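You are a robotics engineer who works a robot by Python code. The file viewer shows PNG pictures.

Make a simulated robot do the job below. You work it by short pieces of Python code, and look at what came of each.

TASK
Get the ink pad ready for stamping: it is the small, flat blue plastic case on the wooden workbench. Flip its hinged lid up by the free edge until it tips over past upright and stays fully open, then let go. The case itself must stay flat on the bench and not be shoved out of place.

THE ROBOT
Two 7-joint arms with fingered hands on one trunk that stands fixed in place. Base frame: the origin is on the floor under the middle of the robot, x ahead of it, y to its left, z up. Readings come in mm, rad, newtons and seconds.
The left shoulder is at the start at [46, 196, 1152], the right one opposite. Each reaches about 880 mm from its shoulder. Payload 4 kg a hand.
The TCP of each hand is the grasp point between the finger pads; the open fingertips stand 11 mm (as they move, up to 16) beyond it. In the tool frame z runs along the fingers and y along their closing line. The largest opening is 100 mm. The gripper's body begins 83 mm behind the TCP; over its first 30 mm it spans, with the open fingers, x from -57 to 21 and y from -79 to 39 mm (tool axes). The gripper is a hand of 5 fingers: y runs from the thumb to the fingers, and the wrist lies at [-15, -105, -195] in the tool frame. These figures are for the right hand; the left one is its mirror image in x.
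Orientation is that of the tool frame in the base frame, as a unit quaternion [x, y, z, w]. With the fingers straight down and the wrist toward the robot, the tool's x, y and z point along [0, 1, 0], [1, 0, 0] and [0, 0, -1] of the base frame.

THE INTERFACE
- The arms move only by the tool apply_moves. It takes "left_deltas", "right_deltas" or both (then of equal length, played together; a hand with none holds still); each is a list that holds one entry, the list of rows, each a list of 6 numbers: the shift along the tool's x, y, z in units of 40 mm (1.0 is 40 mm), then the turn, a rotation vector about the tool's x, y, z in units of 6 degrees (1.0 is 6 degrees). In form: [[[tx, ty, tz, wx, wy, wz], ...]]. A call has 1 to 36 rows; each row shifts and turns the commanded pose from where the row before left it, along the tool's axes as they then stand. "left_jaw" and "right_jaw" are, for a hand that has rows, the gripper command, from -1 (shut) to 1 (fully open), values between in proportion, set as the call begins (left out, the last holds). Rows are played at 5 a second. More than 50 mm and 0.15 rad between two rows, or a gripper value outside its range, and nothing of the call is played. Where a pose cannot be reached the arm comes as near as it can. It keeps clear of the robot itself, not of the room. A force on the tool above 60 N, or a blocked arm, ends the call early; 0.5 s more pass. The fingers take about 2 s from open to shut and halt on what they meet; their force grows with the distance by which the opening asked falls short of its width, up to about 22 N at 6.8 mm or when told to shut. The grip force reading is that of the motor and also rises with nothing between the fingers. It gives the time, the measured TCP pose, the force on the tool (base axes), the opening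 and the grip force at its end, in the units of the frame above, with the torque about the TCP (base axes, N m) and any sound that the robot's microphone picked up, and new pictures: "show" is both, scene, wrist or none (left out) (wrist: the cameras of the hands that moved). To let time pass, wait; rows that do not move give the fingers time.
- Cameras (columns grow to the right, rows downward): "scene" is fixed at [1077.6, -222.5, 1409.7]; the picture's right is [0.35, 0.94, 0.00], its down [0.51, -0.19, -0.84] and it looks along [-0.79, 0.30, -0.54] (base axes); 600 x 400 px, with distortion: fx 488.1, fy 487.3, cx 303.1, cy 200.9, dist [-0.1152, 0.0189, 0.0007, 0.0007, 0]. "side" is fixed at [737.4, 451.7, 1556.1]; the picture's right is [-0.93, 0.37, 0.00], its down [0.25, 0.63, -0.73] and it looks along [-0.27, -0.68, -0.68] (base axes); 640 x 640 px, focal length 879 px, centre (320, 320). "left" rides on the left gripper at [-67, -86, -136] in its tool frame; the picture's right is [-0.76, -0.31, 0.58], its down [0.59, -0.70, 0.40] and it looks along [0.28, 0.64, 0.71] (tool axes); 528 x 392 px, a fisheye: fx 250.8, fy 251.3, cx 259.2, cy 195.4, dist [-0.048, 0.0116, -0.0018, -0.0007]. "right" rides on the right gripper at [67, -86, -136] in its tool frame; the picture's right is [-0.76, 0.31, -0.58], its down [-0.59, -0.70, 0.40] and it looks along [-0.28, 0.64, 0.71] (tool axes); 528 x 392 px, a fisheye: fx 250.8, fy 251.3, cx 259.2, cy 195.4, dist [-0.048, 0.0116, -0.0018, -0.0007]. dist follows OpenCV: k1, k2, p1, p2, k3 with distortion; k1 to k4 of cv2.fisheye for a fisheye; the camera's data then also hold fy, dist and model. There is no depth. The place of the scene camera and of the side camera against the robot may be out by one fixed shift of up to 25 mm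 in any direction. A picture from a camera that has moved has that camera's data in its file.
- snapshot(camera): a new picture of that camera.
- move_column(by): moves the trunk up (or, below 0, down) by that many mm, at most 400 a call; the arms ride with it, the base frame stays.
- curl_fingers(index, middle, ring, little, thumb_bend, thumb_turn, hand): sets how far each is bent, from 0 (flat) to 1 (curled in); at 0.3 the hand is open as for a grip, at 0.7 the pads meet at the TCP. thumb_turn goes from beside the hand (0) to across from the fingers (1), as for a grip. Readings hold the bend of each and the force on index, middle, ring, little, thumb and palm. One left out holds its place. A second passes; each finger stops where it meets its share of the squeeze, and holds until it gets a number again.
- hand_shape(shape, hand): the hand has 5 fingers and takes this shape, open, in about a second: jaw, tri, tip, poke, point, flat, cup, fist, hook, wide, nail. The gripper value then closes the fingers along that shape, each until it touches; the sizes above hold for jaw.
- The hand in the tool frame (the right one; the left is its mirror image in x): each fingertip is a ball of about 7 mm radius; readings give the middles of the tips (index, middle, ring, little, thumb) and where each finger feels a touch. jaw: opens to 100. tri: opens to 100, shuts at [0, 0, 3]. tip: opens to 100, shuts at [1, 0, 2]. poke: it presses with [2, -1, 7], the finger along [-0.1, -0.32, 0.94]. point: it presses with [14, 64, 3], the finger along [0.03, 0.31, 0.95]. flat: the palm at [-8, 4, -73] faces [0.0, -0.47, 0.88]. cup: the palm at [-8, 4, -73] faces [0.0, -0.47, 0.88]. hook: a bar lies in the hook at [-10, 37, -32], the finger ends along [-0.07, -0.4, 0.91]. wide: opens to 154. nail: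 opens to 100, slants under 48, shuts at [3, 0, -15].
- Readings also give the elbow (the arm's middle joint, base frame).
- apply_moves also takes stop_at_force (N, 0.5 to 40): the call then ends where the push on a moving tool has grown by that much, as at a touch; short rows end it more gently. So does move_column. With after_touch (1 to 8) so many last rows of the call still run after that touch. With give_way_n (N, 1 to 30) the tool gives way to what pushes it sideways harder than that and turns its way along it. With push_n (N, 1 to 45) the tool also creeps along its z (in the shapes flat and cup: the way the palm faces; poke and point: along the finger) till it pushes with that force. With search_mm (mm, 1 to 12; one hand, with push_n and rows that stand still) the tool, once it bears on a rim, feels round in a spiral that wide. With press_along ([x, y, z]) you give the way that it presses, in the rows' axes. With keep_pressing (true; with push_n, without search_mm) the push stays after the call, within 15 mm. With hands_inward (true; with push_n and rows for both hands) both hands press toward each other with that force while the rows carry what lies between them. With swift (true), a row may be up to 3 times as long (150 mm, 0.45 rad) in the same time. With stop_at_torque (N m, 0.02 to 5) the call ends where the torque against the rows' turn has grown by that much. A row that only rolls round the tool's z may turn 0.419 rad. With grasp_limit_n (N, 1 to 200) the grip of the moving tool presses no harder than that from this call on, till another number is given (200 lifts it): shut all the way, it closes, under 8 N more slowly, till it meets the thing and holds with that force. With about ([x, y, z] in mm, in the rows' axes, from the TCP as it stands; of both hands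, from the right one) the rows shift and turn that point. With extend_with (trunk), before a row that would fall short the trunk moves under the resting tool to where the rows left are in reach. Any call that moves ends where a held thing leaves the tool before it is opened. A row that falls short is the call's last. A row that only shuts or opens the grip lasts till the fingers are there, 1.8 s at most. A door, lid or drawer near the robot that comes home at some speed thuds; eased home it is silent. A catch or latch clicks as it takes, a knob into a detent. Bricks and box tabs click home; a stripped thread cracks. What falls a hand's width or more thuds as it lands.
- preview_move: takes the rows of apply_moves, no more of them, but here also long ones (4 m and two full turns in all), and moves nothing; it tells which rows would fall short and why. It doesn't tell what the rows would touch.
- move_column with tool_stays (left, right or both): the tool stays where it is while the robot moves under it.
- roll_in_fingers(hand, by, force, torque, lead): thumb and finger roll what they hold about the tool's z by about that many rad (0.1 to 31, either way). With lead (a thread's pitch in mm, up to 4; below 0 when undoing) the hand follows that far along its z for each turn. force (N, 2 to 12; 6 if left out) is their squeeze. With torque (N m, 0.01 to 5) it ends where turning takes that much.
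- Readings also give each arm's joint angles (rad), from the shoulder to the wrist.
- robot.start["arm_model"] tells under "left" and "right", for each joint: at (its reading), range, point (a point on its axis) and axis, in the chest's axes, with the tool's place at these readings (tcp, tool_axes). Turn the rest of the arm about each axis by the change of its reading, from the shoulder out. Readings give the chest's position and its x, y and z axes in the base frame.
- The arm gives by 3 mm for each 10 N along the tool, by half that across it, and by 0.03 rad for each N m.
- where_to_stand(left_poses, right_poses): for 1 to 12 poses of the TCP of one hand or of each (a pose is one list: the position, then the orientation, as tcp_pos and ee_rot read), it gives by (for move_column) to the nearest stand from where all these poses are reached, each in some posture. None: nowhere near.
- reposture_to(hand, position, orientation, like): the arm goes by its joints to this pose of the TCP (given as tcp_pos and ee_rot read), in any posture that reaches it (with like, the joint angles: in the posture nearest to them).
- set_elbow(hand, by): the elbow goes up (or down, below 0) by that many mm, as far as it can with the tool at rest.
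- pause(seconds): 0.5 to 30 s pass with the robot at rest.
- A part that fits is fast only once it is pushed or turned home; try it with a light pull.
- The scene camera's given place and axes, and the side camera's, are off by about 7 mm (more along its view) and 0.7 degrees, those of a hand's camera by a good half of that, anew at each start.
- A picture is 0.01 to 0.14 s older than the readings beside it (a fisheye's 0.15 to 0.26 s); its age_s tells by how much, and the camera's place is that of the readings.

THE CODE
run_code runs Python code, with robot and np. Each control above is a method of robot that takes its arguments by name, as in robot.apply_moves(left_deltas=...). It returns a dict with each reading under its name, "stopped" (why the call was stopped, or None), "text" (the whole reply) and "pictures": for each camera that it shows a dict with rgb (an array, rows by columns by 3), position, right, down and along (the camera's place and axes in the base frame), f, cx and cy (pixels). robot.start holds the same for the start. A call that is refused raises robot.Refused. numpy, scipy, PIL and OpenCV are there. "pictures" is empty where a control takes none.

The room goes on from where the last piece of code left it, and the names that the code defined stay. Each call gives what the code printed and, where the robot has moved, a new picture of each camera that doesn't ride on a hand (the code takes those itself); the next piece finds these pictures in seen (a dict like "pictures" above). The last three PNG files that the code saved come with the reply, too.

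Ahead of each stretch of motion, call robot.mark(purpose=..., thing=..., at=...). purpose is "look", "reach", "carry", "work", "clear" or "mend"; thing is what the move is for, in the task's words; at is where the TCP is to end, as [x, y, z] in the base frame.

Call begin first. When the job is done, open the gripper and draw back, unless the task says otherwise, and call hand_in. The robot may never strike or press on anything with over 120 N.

Request:
begin()

```text
The code runs in /workdir/runs/start0.
t: 0.0
left_tcp_pos: [491.9, 262.8, 1149.0]
left_ee_rot: [0.706, 0.708, 0.0, 0.0]
left_wrist_force: [0.5, 0.1, -0.2]
left_ft_torque: [-0.01, 0.01, 0.01]
left_opening: 99.9
left_finger_force: 0.1
left_shape: jaw
left_bend: [0.3, 0.3, 0.3, 0.3, 0.3, 0.98]
left_finger forces: [0.0, 0.1, 0.0, 0.0, 0.1, 0.0]
left_fingertips: [[-6.6, 55.6, 0.0], [11.1, 56.7, 4.6], [27.4, 57.8, 0.4], [43.1, 52.9, -21.0], [0.7, -57.8, 3.0]]
left_joint angles: [1.328, 0.878, -0.469, 2.03, 1.138, -2.011, 0.724]
left_elbow: [272.7, 449.6, 1103.0]
right_tcp_pos: [511.3, -217.6, 1156.7]
right_ee_rot: [0.707, 0.707, 0.0, -0.001]
right_wrist_force: [0.8, -0.1, -0.4]
right_ft_torque: [0.02, -0.04, -0.01]
right_opening: 99.7
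right_finger_force: 0.1
right_shape: jaw
right_bend: [0.3, 0.3, 0.3, 0.3, 0.3, 0.98]
right_finger forces: [0.0, 0.0, 0.1, 0.0, 0.0, 0.0]
right_fingertips: [[6.6, 55.4, -0.5], [-10.9, 56.3, 3.9], [-27.8, 56.7, -0.1], [-43.2, 53.4, -20.4], [-0.2, -58.2, 2.7]]
right_joint angles: [1.435, 0.778, -0.604, 1.979, 1.103, -2.011, 0.801]
right_elbow: [302.1, -425.0, 1120.1]
trunk travel left (down, up): [-350.0, 397.0]
chest position: [25.8, 0.3, 1153.0]
chest axes: [[0.9962, -0.0004, -0.0867], [0.0004, 1.0, 0.0], [0.0867, 0.0, 0.9962]]
at 0 s; pictures: scene, side
```

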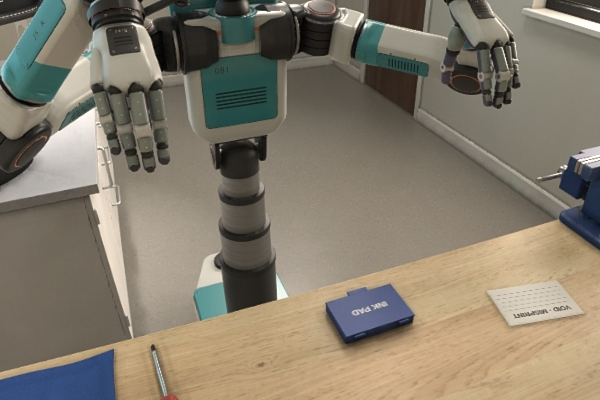

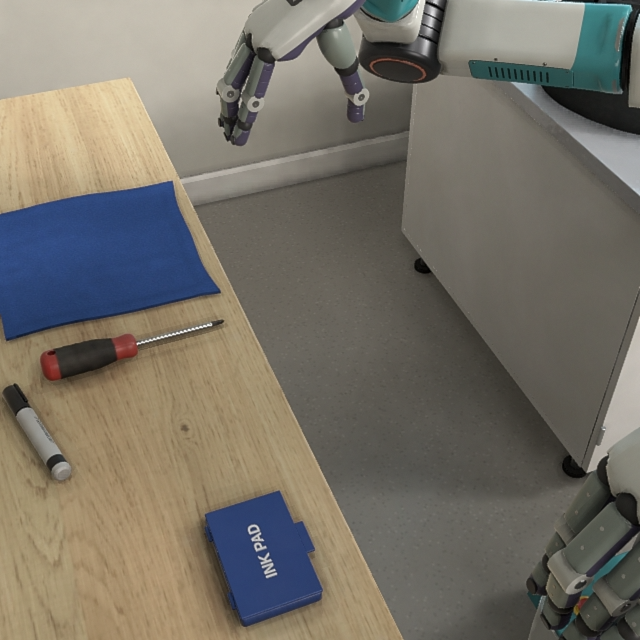

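```python
from PIL import Image
import cv2
print(robot.start.keys())
P=robot.start['pictures']
for k,v in P.items():
    print(k,{a:b for a,b in v.items() if a!='rgb'})
def crop(rgb,box,s,name):
    im=Image.fromarray(rgb).crop(box)
    im=im.resize((im.width*s,im.height*s),Image.BICUBIC); im.save(name)
crop(P['scene']['rgb'],(310,270,430,360),8,'a.png')
crop(P['side']['rgb'],(190,475,340,640),6,'b.png')
print(robot.start['arm_model'])
```

```text
dict_keys(['stopped', 'text', 't', 'left_tcp_pos', 'left_ee_rot', 'left_wrist_force', 'left_ft_torque', 'left_opening', 'left_finger_force', 'left_shape', 'left_bend', 'left_finger forces', 'left_fingertips', 'left_joint angles', 'left_elbow', 'right_tcp_pos', 'right_ee_rot', 'right_wrist_force', 'right_ft_torque', 'right_opening', 'right_finger_force', 'right_shape', 'right_bend', 'right_finger forces', 'right_fingertips', 'right_joint angles', 'right_elbow', 'trunk travel left (down, up)', 'chest position', 'chest axes', 'pictures', 'arm_model'])
scene {'position': array([1077.6, -222.5, 1409.7]), 'right': array([0.3522, 0.9359, 0.    ]), 'down': array([ 0.507 , -0.1908, -0.8405]), 'along': array([-0.7867,  0.296 , -0.5418]), 'f': 488.1, 'cx': 303.1, 'cy': 200.9, 'fy': 487.3, 'dist': array([-0.1152,  0.0189,  0.0007,  0.0007,  0.    ]), 'model': 'radial', 'age_s': 0.08}
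right {'position': array([ 425.4, -153.1, 1290.9]), 'right': array([ 0.3065, -0.7572,  0.5768]), 'down': array([-0.7039, -0.5882, -0.3981]), 'along': array([ 0.6407, -0.284 , -0.7133]), 'f': 250.8, 'cx': 259.2, 'cy': 195.4, 'fy': 251.3, 'dist': array([-0.048 ,  0.0116, -0.0018, -0.0007]), 'model': 'fisheye', 'age_s': 0.21}
left {'position': array([ 407.6,  197.8, 1283.2]), 'right': array([-0.3077, -0.7563, -0.5774]), 'down': array([-0.7025,  0.5898, -0.3982]), 'along': array([ 0.6417,  0.2831, -0.7128]), 'f': 250.8, 'cx': 259.2, 'cy': 195.4, 'fy': 251.3, 'dist': array([-0.048 ,  0.0116, -0.0018, -0.0007]), 'model': 'fisheye', 'age_s': 0.228}
side {'position': array([ 737.4,  451.7, 1556.1]), 'right': array([-0.9281,  0.3723,  0.    ]), 'down': array([ 0.2526,  0.6296, -0.7348]), 'along': array([-0.2736, -0.6819, -0.6783]), 'f': 879.2, 'cx': 320.0, 'cy': 320.0, 'age_s': 0.09}
{'left': {'at': [1.32854, 0.87738, -0.46914, 2.02895, 1.13778, -2.0101, 0.72361], 'range': [[-1.15192, 2.96706], [-0.40143, 2.56563], [-2.56563, 2.56563], [0.03491, 2.51327], [-2.86234, 2.86234], [-2.00713, 2.00713], [-3.00197, 3.00197]], 'point': [[19.5, 125.2, 0.3], [19.5, 196.2, 0.3], [83.4, 275.4, -15.5], [249.2, 451.3, -28.5], [295.9, 407.6, 55.9], [343.2, 278.5, 221.7], [380.0, 278.5, 180.8]], 'axis': [[0.0, -1.0, 0.0], [0.2395, 0.0, 0.9709], [-0.6206, -0.7691, 0.1531], [0.5577, -0.5701, -0.6032], [-0.2198, 0.5994, -0.7697], [-0.4924, -0.7493, -0.4428], [-0.6687, 0.0001, 0.7435]], 'slides': [False, False, False, False, False, False, False], 'tcp': [464.9, 263.5, 36.6], 'tool_axes': [[0.0001, 1.0, 0.0], [0.9962, -0.0001, 0.0866], [0.0866, 0.0, -0.9962]]}, 'right': {'at': [1.43484, 0.77772, -0.60388, 1.97885, 1.10235, -2.0101, 0.80058], 'range': [[-1.15192, 2.96706], [-0.40143, 2.56563], [-2.56563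, 2.56563], [0.03491, 2.51327], [-2.86234, 2.86234], [-2.00713, 2.00713], [-3.00197, 3.00197]], 'point': [[19.5, -125.2, 0.3], [19.5, -196.2, 0.3], [92.2, -268.5, -9.7], [277.2, -424.7, -9.6], [321.7, -373.6, 71.7], [361.4, -233.6, 230.5], [398.2, -233.6, 189.6]], 'axis': [[0.0, -1.0, 0.0], [-0.1351, 0.0, -0.9908], [0.706, -0.7017, -0.0963], [-0.4956, -0.5865, 0.6406], [0.1843, 0.6497, 0.7375], [0.5336, -0.6963, 0.4801], [0.6687, -0.0002, -0.7435]], 'slides': [False, False, False, False, False, False, False], 'tcp': [483.1, -218.6, 45.4], 'tool_axes': [[0.0002, 1.0, -0.0002], [0.9962, -0.0001, 0.0866], [0.0866, -0.0002, -0.9962]]}}
at 0 s; pictures: a.png, b.png
```

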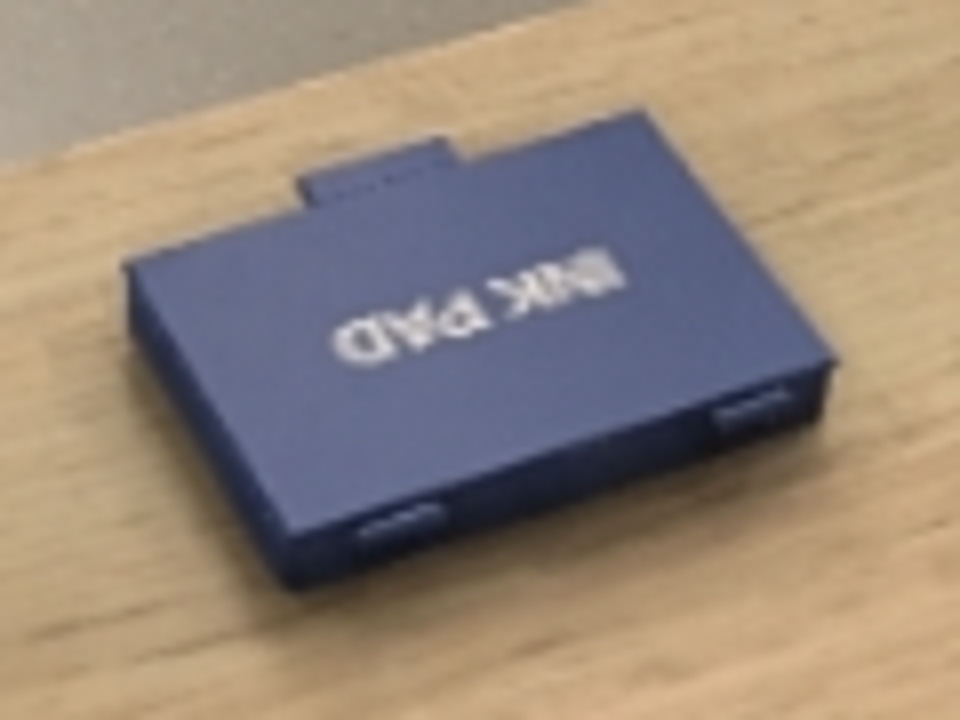

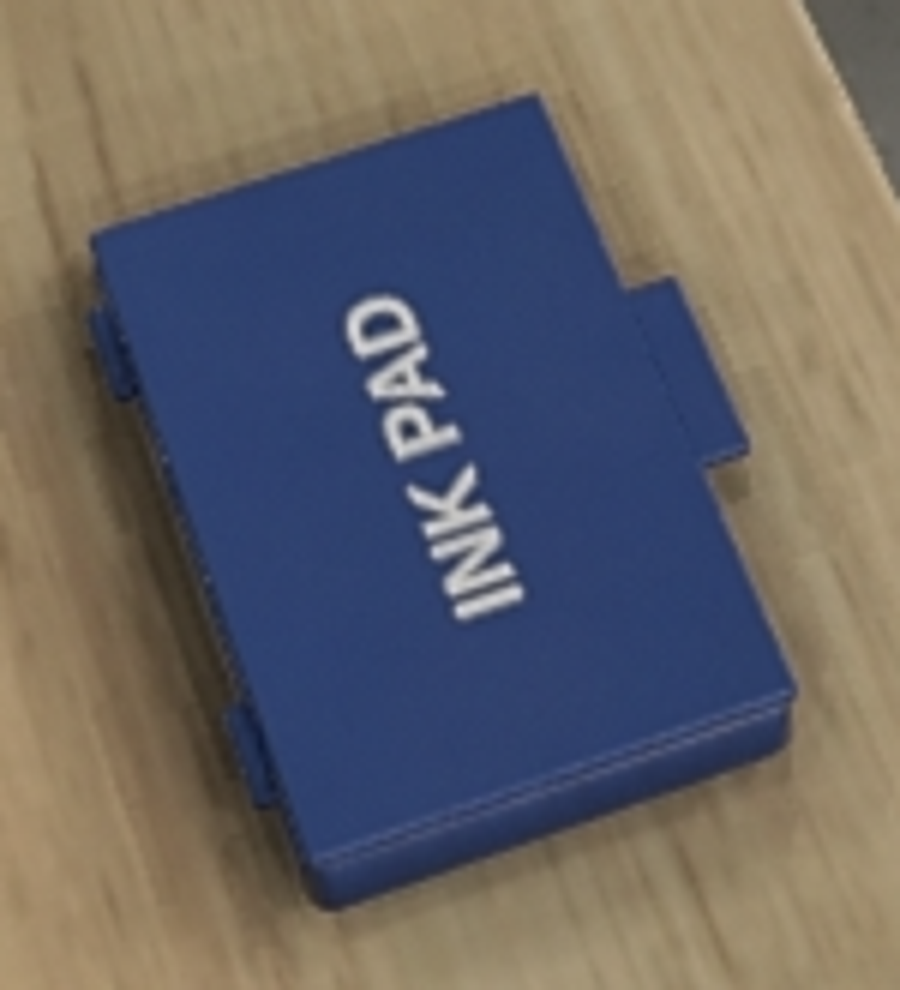

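```python
def ray(c,u,v):
    K=np.array([[c['f'],0,c['cx']],[0,c.get('fy',c['f']),c['cy']],[0,0,1]])
    p=np.array([[[u,v]]],float)
    if c.get('model')=='fisheye':
        q=cv2.fisheye.undistortPoints(p,K,np.array(c['dist'],float))[0,0]
    elif c.get('model')=='radial':
        q=cv2.undistortPoints(p,K,np.array(c['dist'],float))[0,0]
    else: q=np.array([(u-c['cx'])/c['f'],(v-c['cy'])/c['f']])
    d=q[0]*c['right']+q[1]*c['down']+c['along']
    return np.array(c['position']),d/np.linalg.norm(d)
def proj(c,X):
    X=np.atleast_2d(np.array(X,float))-c['position']
    Y=np.stack([X@c['right'],X@c['down'],X@c['along']],1)
    K=np.array([[c['f'],0,c['cx']],[0,c.get('fy',c['f']),c['cy']],[0,0,1]])
    if c.get('model')=='fisheye':
        return cv2.fisheye.projectPoints(Y[None],np.zeros(3),np.zeros(3),K,np.array(c['dist'],float))[0][0]
    return cv2.projectPoints(Y,np.zeros(3),np.zeros(3),K,np.array(c.get('dist',np.zeros(5)),float))[0][:,0]
def tri(rs):
    A=np.zeros((3,3));b=np.zeros(3)
    for o,d in rs:
        M=np.eye(3)-np.outer(d,d);A+=M;b+=M@o
    X=np.linalg.solve(A,b)
    return X,[np.linalg.norm(np.cross(X-o,d)) for o,d in rs]
def onz(c,u,v,z):
    o,d=ray(c,u,v);return o+d*(z-o[2])/d[2]
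sc=lambda x,y:(310+x/8-.5,270+y/8-.5)
sd=lambda x,y:(190+x/6-.5,475+y/6-.5)
pts={'nearR':(sc(122,265),sd(538,93)),'nearL':(sc(645,109),sd(797,690)),'farL':(sc(840,360),sd(315,865)),'farR':(sc(288,537),sd(91,238)),
'tabR':(sc(297,178),sd(673,277)),'tabL':(sc(443,137),sd(750,448)),'tabbR':(sc(313,207),sd(624,291)),'tabbL':(sc(466,164),sd(703,463))}
for k,(a,b) in pts.items():
    X,e=tri([ray(P['scene'],*a),ray(P['side'],*b)]);print(k,X.round(1),np.round(e,1))
for k in ['left','right']:
    crop(P[k]['rgb'],(0,0,528,392),2,k+'.png')
```

```text
nearR [594.9 -10.2 894.4] [4.8 4.8]
nearL [596.3  99.2 898. ] [4.1 4.1]
farL [666.8  99.4 897.7] [5. 5.]
farR [666.2  -9.5 895.2] [5.2 5.2]
tabR [587.7  29.2 896.3] [4.3 4.3]
tabL [587.7  60.2 896.3] [4.1 4.1]
tabbR [595.4  28.7 896. ] [4.5 4.5]
tabbL [595.5  60.6 896.6] [4.7 4.7]
at 0 s; pictures: left.png, right.png
```

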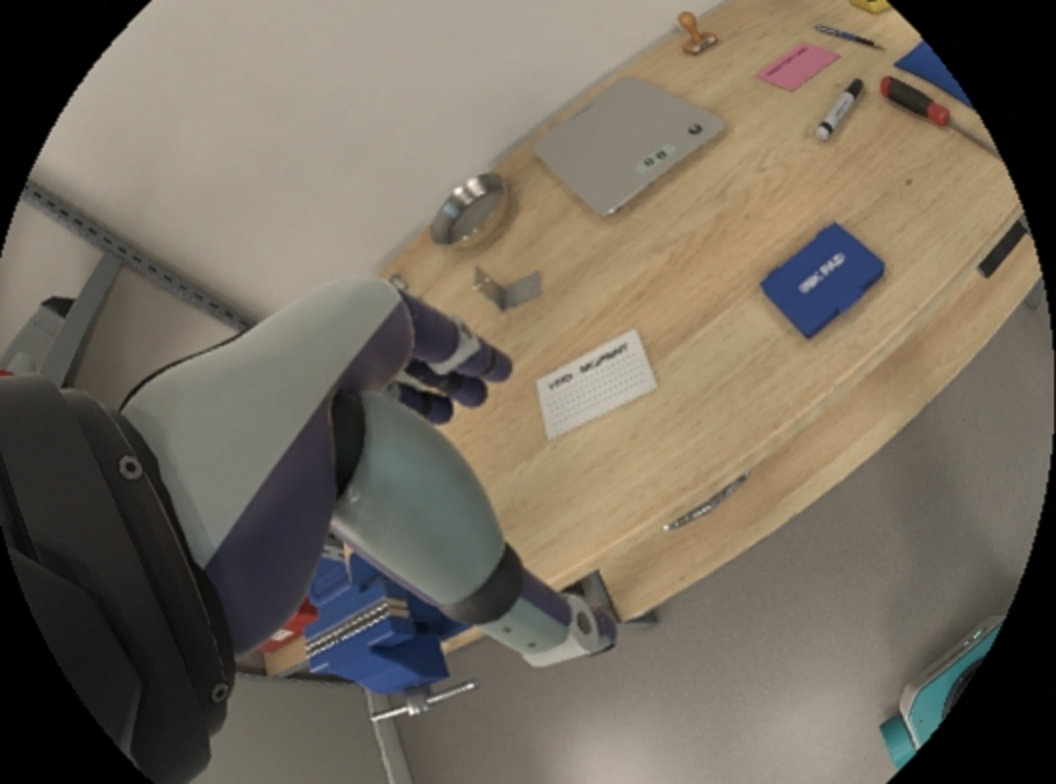

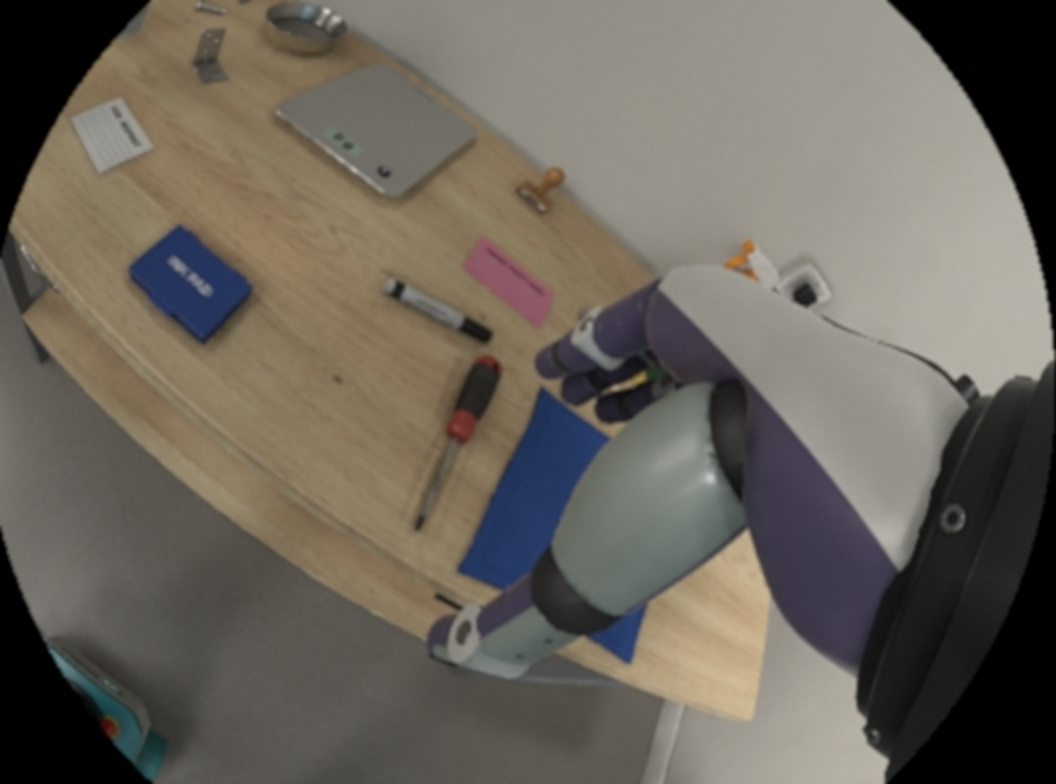

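```python
crop(P['left']['rgb'],(370,100,455,180),11,'a.png')
crop(P['right']['rgb'],(55,105,135,180),11,'b.png')
for k in ['left','right']:
    print(k,proj(P[k],[[595,-10,896],[596,99,896],[667,99,896],[666,-10,896]]).round(1))
```

```text
left [[442.8 138.4]
 [401.5 173.8]
 [378.  148.4]
 [417.5 116.5]]
right [[ 92.2 168.1]
 [ 55.6 133.5]
 [ 81.  111.9]
 [116.7 143. ]]
at 0 s; pictures: a.png, b.png
```

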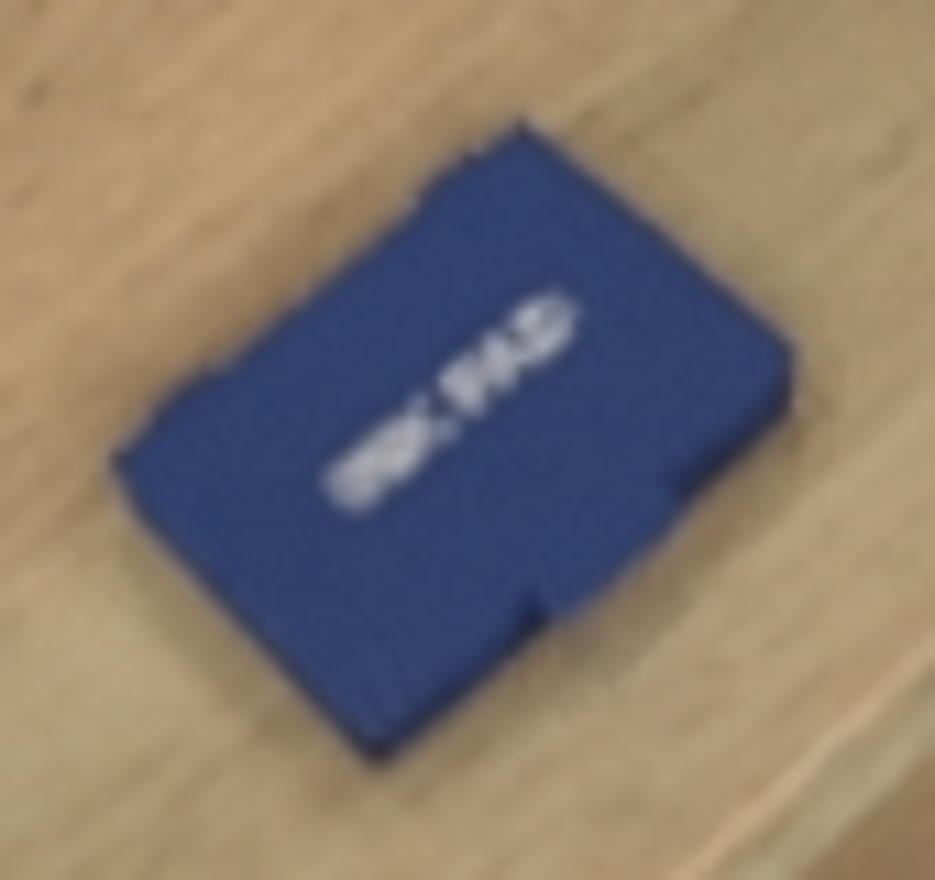

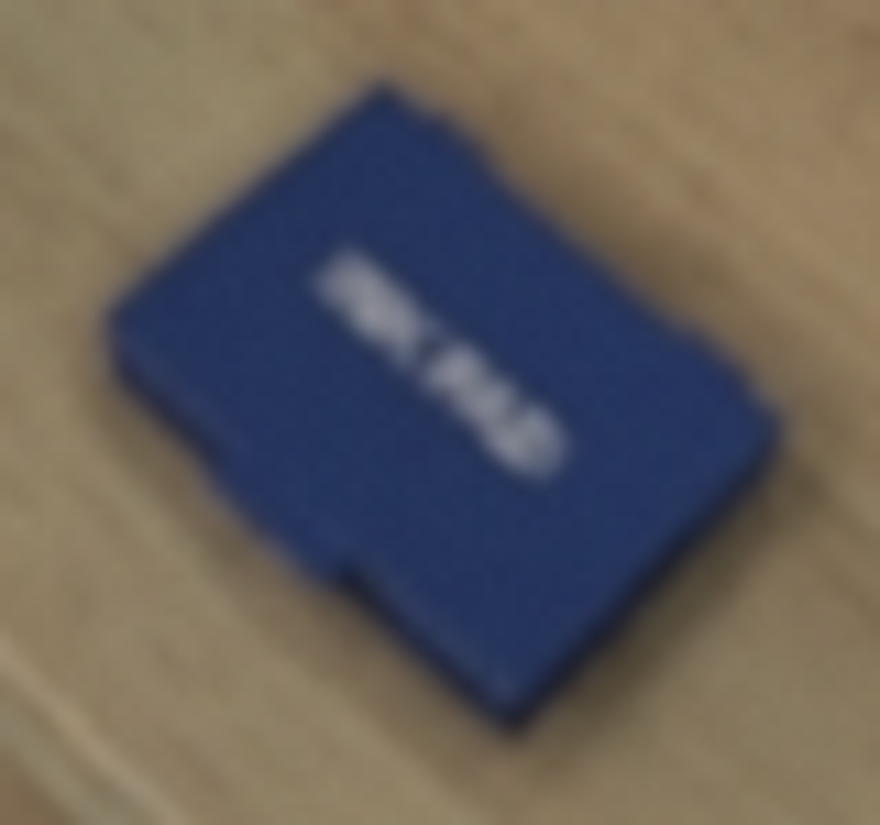

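```python
lf=lambda x,y:(370+x/11-.5,100+y/11-.5)
rt=lambda x,y:(55+x/11-.5,105+y/11-.5)
hp={'nearR':(lf(797,350),rt(510,708)),'nearL':(lf(375,735),rt(103,318)),'farL':(lf(110,462),rt(382,78)),'farR':(lf(522,118),rt(787,422))}
for k,(a,b) in hp.items():
    X,e=tri([ray(P['left'],*a),ray(P['right'],*b)]);print(k,X.round(1),np.round(e,1))
    X,e=tri([ray(P['left'],*a),ray(P['right'],*b),ray(P['scene'],*pts[k][0]),ray(P['side'],*pts[k][1])]);print('   all',X.round(1),np.round(e,1))
# height of the case in the side camera
for z in [896]:
    for k in pts: print(k,onz(P['side'],*pts[k][1],z).round(1),onz(P['scene'],*pts[k][0],z).round(1))
a=onz(P['side'],*sd(560,775),896)
o,d=ray(P['side'],*sd(560,830)); 
for px in [(555,775),(557,784),(560,800),(565,830)]:
    o,d=ray(P['side'],*sd(*px)); print(px,(o+d*(a[1]-o[1])/d[1]).round(1))
for px in [(131,80),(250,330),(403,638)]: print(onz(P['side'],*px,878).round(1))
for px in [(0,372),(300,293),(555,221)]: print(onz(P['scene'],*px,878).round(1))
crop(P['side']['rgb'],(225,560,335,635),10,'a.png')
crop(P['scene']['rgb'],(320,295,420,350),11,'b.png')
```

```text
nearR [607.2 -22.2 892.9] [1. 1.]
   all [601.  -16.  898.6] [ 4.4  8.6  6.4 10.3]
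nearL [606.9  86.2 894.5] [1.5 1.5]
   all [601.5  91.9 899.8] [4.  9.3 6.8 9.9]
farL [679.3  86.6 894.8] [1.3 1.3]
   all [672.2  92.  900.5] [ 3.6  9.6  7.  10.8]
farR [680.4 -22.8 893.2] [0.5 0.5]
   all [672.  -16.  899.9] [ 3.2 10.   7.1 11. ]
nearR [591.2 -12.9 896. ] [602.1  -9.6 896. ]
nearL [592.3  95.2 896. ] [599.2 101.3 896. ]
farL [662.4  95.3 896. ] [670.9 101.7 896. ]
farR [662. -13. 896.] [672.7  -8.3 896. ]
tabR [584.   25.7 896. ] [592.5  30.3 896. ]
tabL [584.1  57.  896. ] [592.2  61.2 896. ]
tabbR [591.6  25.3 896. ] [600.7  29.8 896. ]
tabbL [591.3  56.8 896. ] [600.5  61.9 896. ]
(555, 775) [627.9  95.1 896.5]
(557, 784) [627.7  95.1 893.9]
(560, 800) [627.4  95.1 889.5]
(565, 830) [626.9  95.1 881. ]
[ 534.4 -873.8  878. ]
[ 543.  -243.9  878. ]
[543.6 150.7 878. ]
[ 561.6 -467.5  878. ]
[552.3 -30.1 878. ]
[545.5 501.2 878. ]
at 0 s; pictures: a.png, b.png
```

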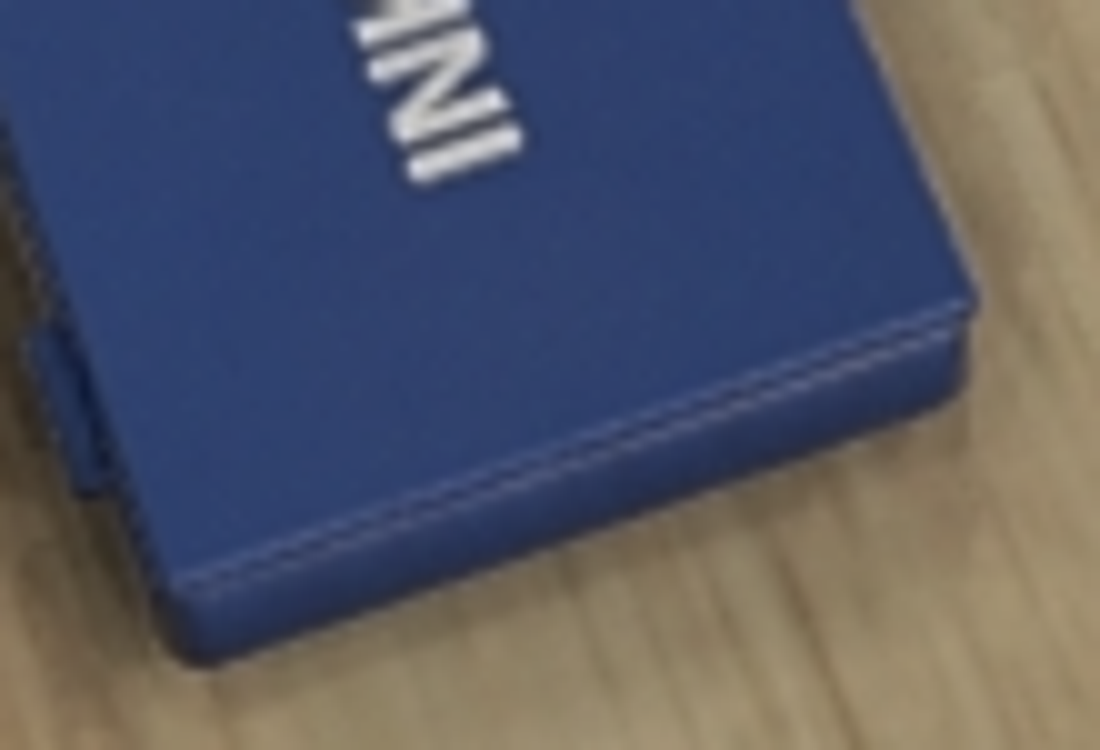

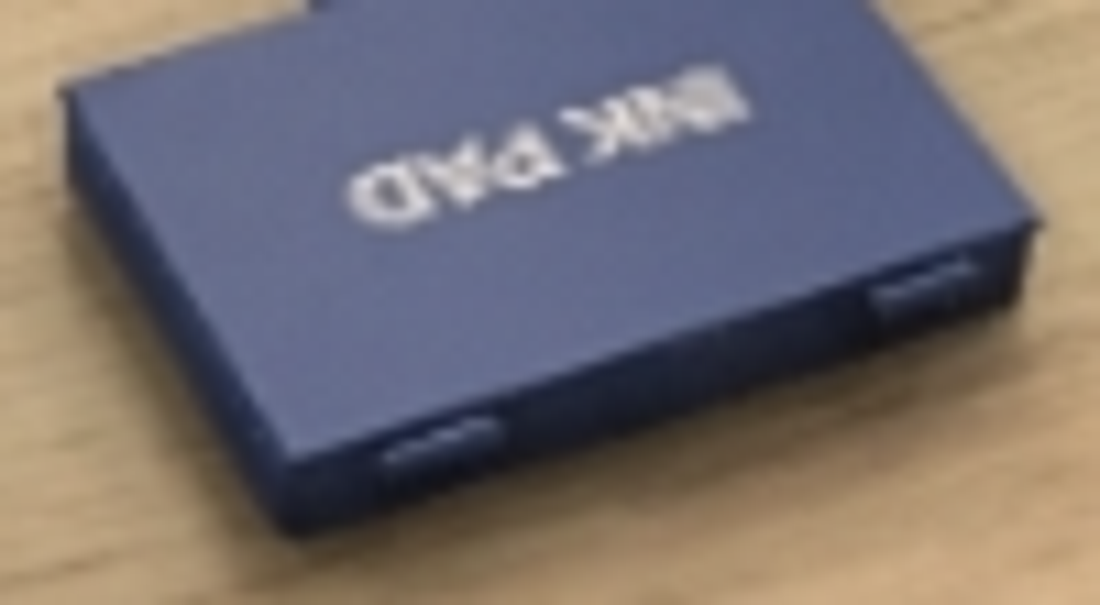

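```python
from scipy.spatial.transform import Rotation as Rot
crop(P['side']['rgb'],(200,0,440,160),5,'a.png')
crop(P['right']['rgb'],(200,120,380,350),5,'b.png')
S=robot.start
R0=Rot.from_quat(S['right_ee_rot'])
def ori(pitch,yaw=0):
    return Rot.from_euler('z',yaw,degrees=True)*Rot.from_euler('y',-pitch,degrees=True)*Rot.from_matrix(np.array([[0,1,0],[1,0,0],[0,0,-1]]).T)
def rows_to(p0,Ra,p1,Rb,n):
    rows=[];p=np.array(p0,float);R=Ra
    rv=(Ra.inv()*Rb).as_rotvec()
    for i in range(1,n+1):
        s=i/n
        q=np.array(p0)+(np.array(p1)-np.array(p0))*s;Rn=Ra*Rot.from_rotvec(rv*s)
        rows.append(list(R.inv().apply(q-p)/40)+list(np.degrees((R.inv()*Rn).as_rotvec())/6));p=q;R=Rn
    return rows
for pitch,yaw in [(10,0),(10,10)]:
    R=ori(pitch,yaw); tip=np.array([-11,102,-30])
    p=np.array([590,32,885])-R.apply(tip)
    print(p, robot.preview_move(right_deltas=[rows_to(S['right_tcp_pos'],R0,p,R,10)+rows_to(p,R,p+[100,0,75],R,4)])['text'])
for k,pp in [('left',[(700,600),(900,430),(1000,330)]),('right',[(60,280),(250,470),(420,590)])]:
    pass
```

```text
[494.75905452  43.         837.74365329] every row is in reach
right fingertips at the last pose, as now bent (base frame): [[650.0, 47.0, 922.0], [652.0, 30.0, 918.0], [652.0, 13.0, 922.0], [644.0, -2.0, 942.0], [539.0, 41.0, 899.0]]
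[494.29584854  26.29446866 837.74365329] every row is in reach
right fingertips at the last pose, as now bent (base frame): [[647.0, 40.0, 922.0], [653.0, 24.0, 918.0], [655.0, 7.0, 922.0], [650.0, -9.0, 942.0], [539.0, 15.0, 899.0]]
at 0 s; pictures: scene, side, a.png, b.png
```

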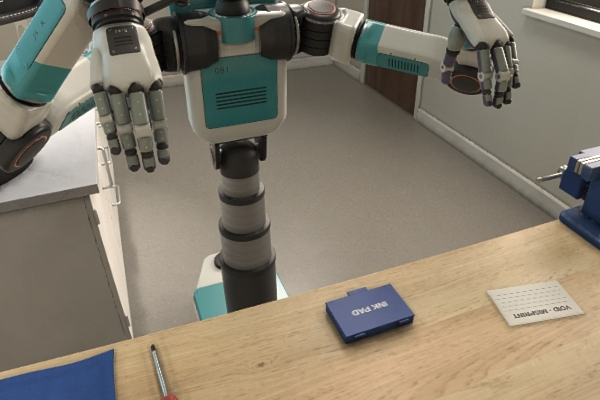

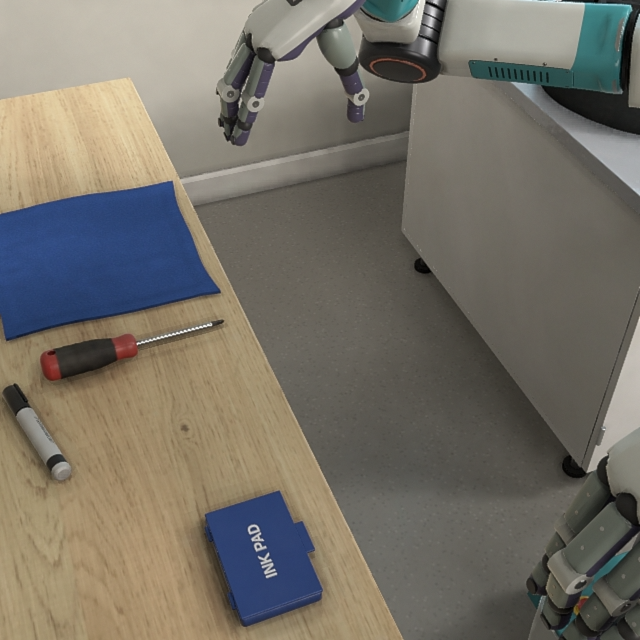

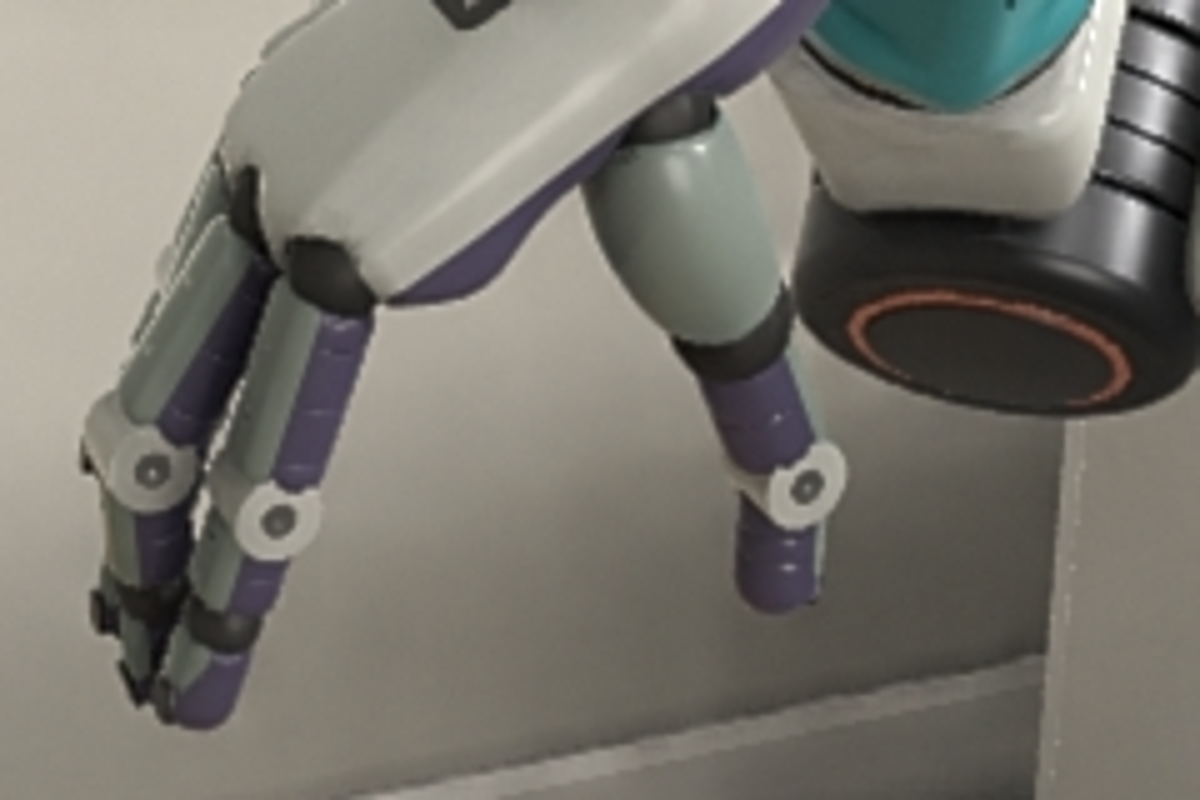

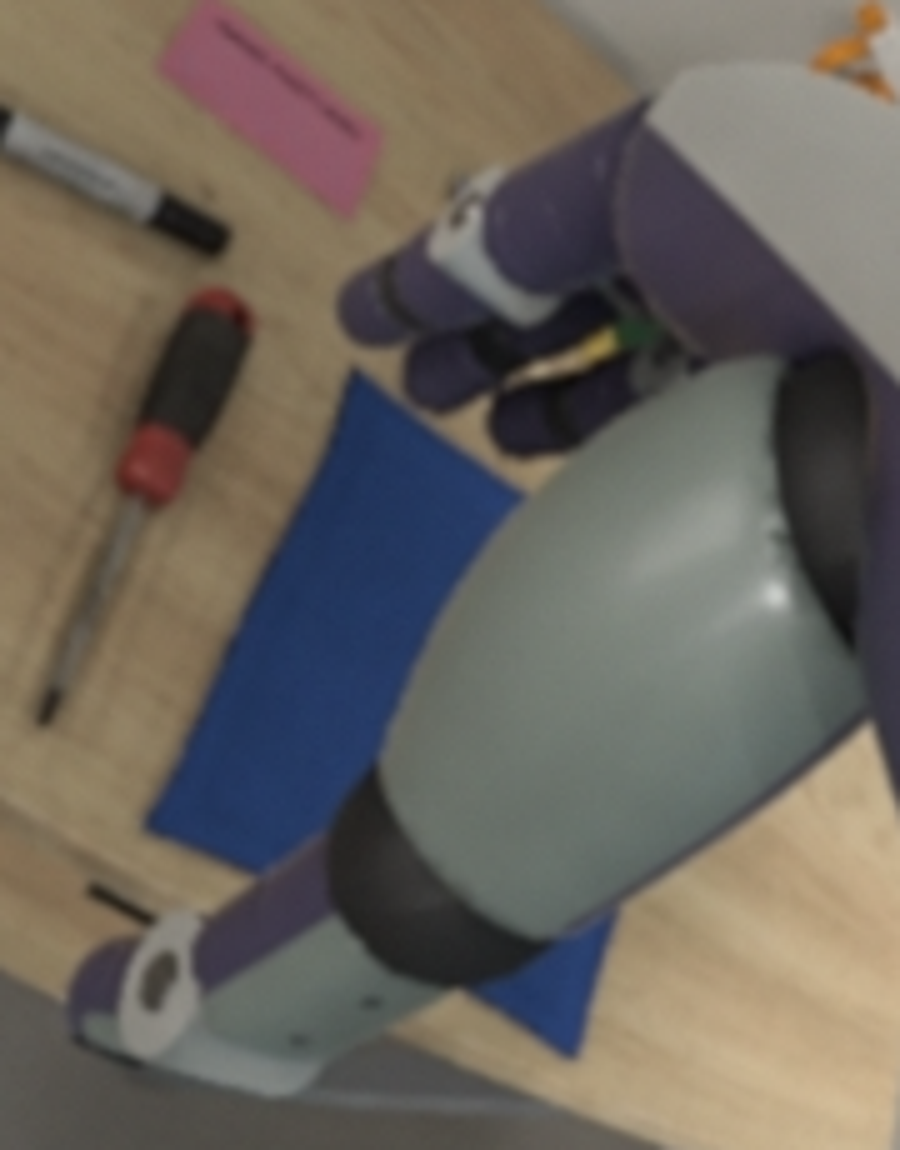

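```python
def tips(r,h='right'):
    return np.array(r[h+'_tcp_pos'])+Rot.from_quat(r[h+'_ee_rot']).apply(np.array(r[h+'_fingertips']))
from PIL import ImageDraw
def overlay(c,box,s,name,balls=(),polys=()):
    im=Image.fromarray(c['rgb']).crop(box); im=im.resize((im.width*s,im.height*s),Image.BICUBIC); d=ImageDraw.Draw(im)
    f=lambda uv:((uv[0]+.5-box[0])*s,(uv[1]+.5-box[1])*s)
    for b in balls:
        v=b-c['position'];v/=np.linalg.norm(v);a=np.cross(v,[0,0,1.]);a/=np.linalg.norm(a);e=np.cross(v,a)
        q=proj(c,[b+7*(np.cos(t)*a+np.sin(t)*e) for t in np.linspace(0,2*np.pi,30)])
        d.line([f(x) for x in q],fill=(255,255,0),width=1)
    for pl in polys:
        d.line([f(x) for x in proj(c,pl)],fill=(255,0,0),width=1)
    im.save(name)
T=tips(S);print(T.round(1))
overlay(P['side'],(200,40,400,160),6,'a.png',T)
overlay(P['right'],(200,150,350,350),5,'b.png',T)
overlay(P['left'],(180,130,330,350),5,'c.png',tips(S,'left'))
```

```text
[[ 566.7 -211.  1157.1]
 [ 567.6 -228.5 1152.7]
 [ 568.  -245.4 1156.7]
 [ 564.7 -260.8 1177. ]
 [ 453.1 -217.8 1154.1]]
at 0 s; pictures: a.png, b.png, c.png
```

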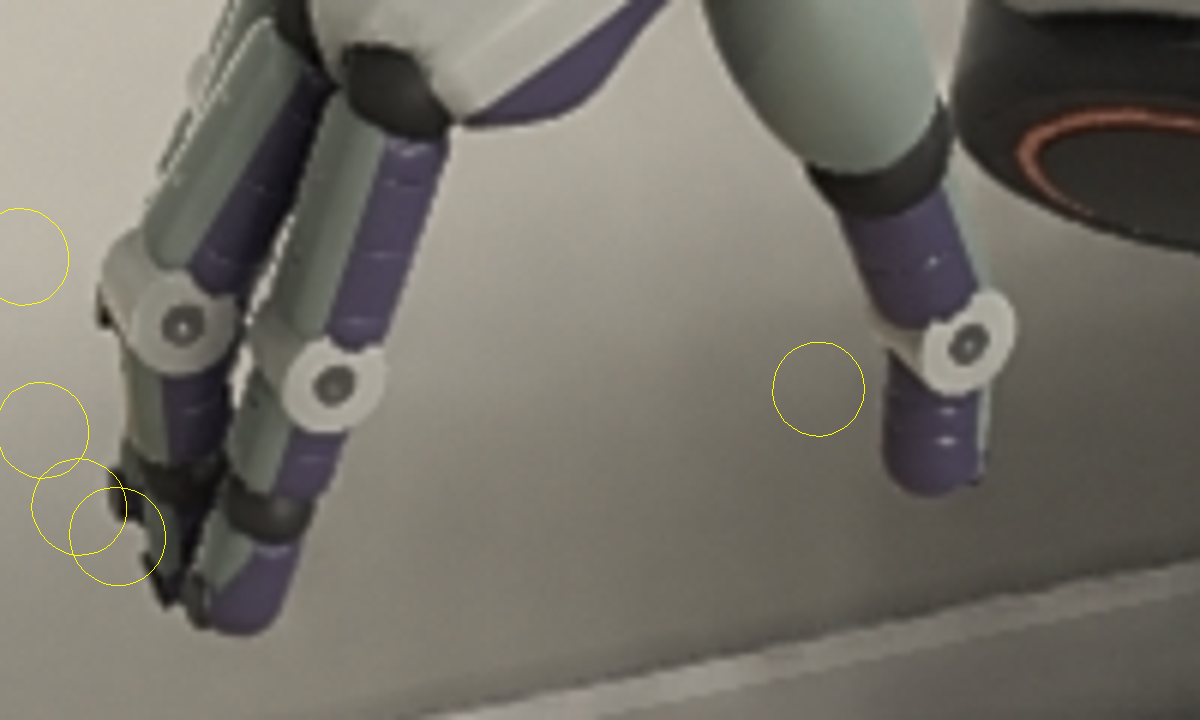

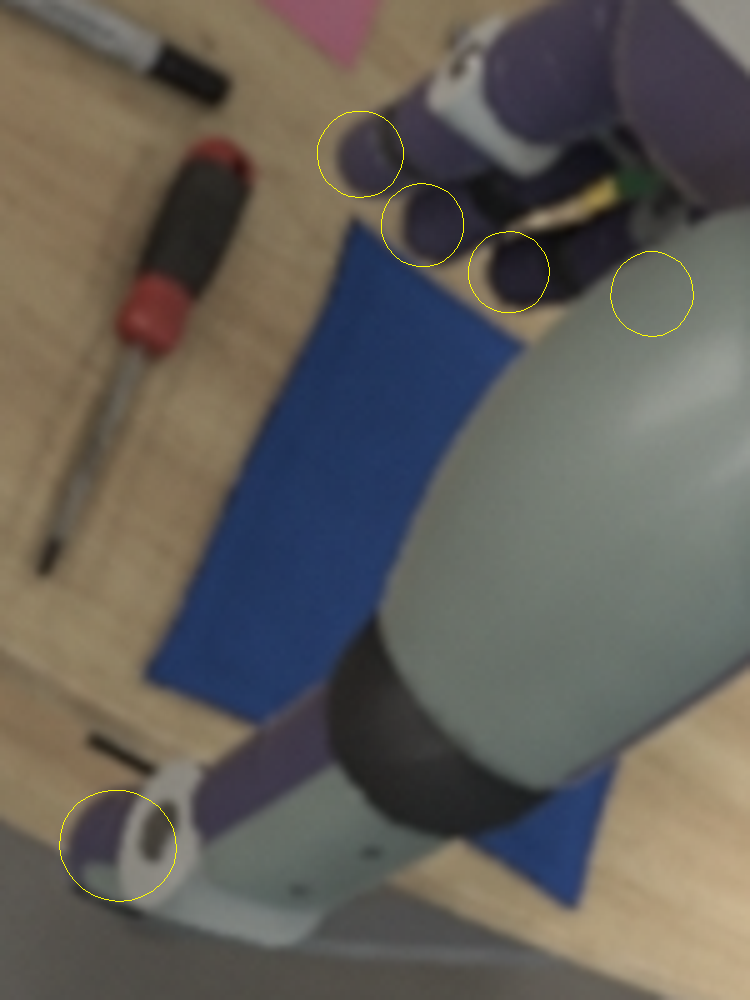

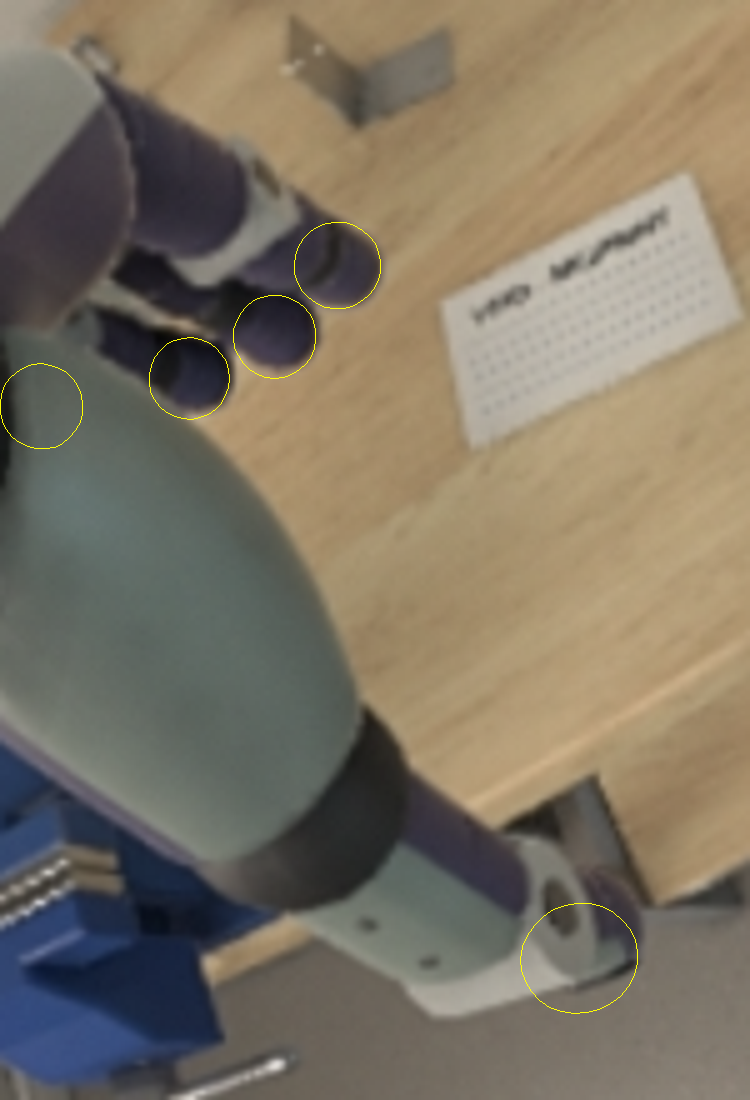

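```python
robot.mark(purpose='reach',thing="ink pad lid's free edge",at=[495,43,838])
r=robot.curl_fingers(index=0,middle=0,ring=0,little=0,hand='right')
print(r['text'])
c=robot.snapshot(camera='right')
print(c.keys())
cs=robot.snapshot(camera='side')['pictures']['side']
overlay(cs,(130,0,400,160),4,'a.png',tips(r))
overlay(c['pictures']['right'],(200,80,400,350),4,'b.png',tips(r))
```

```text
t: 1.3
left_tcp_pos: [491.9, 262.8, 1149.0]
left_ee_rot: [0.706, 0.708, 0.0, 0.0]
left_wrist_force: [-0.5, 0.0, 0.4]
left_mean force: [-0.15, 0.06, 0.0]
left_ft_torque: [0.01, -0.02, 0.01]
left_opening: 99.9
left_finger_force: 0.0
left_shape: jaw
left_bend: [0.3, 0.3, 0.3, 0.3, 0.3, 0.98]
left_finger forces: [0.0, 0.0, 0.0, 0.0, 0.0, 0.0]
left_fingertips: [[-6.6, 55.6, 0.0], [11.1, 56.7, 4.6], [27.4, 57.8, 0.4], [43.1, 52.9, -21.0], [0.7, -57.8, 3.0]]
left_joint angles: [1.328, 0.878, -0.469, 2.03, 1.138, -2.011, 0.724]
left_elbow: [272.7, 449.6, 1103.0]
right_tcp_pos: [511.4, -217.6, 1156.7]
right_ee_rot: [0.707, 0.707, 0.0, -0.001]
right_wrist_force: [-0.2, -0.1, -0.2]
right_mean force: [-0.33, -0.02, 0.12]
right_ft_torque: [-0.03, 0.04, 0.04]
right_opening: 119.0
right_finger_force: 0.0
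right_shape: fingers
right_bend: [0.16, 0.03, 0.03, 0.03, 0.1, 1.0]
right_finger forces: [0.1, 0.1, 0.0, 0.0, 0.0, 0.0]
right_fingertips: [[10.5, 74.3, -9.6], [-10.7, 98.1, -18.4], [-32.0, 90.6, -22.8], [-51.5, 71.3, -35.4], [-0.1, -58.6, 3.8]]
right_joint angles: [1.435, 0.778, -0.604, 1.979, 1.103, -2.011, 0.801]
right_elbow: [300.8, -424.8, 1117.5]
trunk travel left (down, up): [-350.0, 397.0]
chest position: [25.8, 0.3, 1153.0]
chest axes: [[0.9962, -0.0004, -0.0867], [0.0004, 1.0, 0.0], [0.0867, 0.0, 0.9962]]
dict_keys(['stopped', 'text', 'taken', 'pictures'])
at 1 s; pictures: scene, side, a.png, b.png
```

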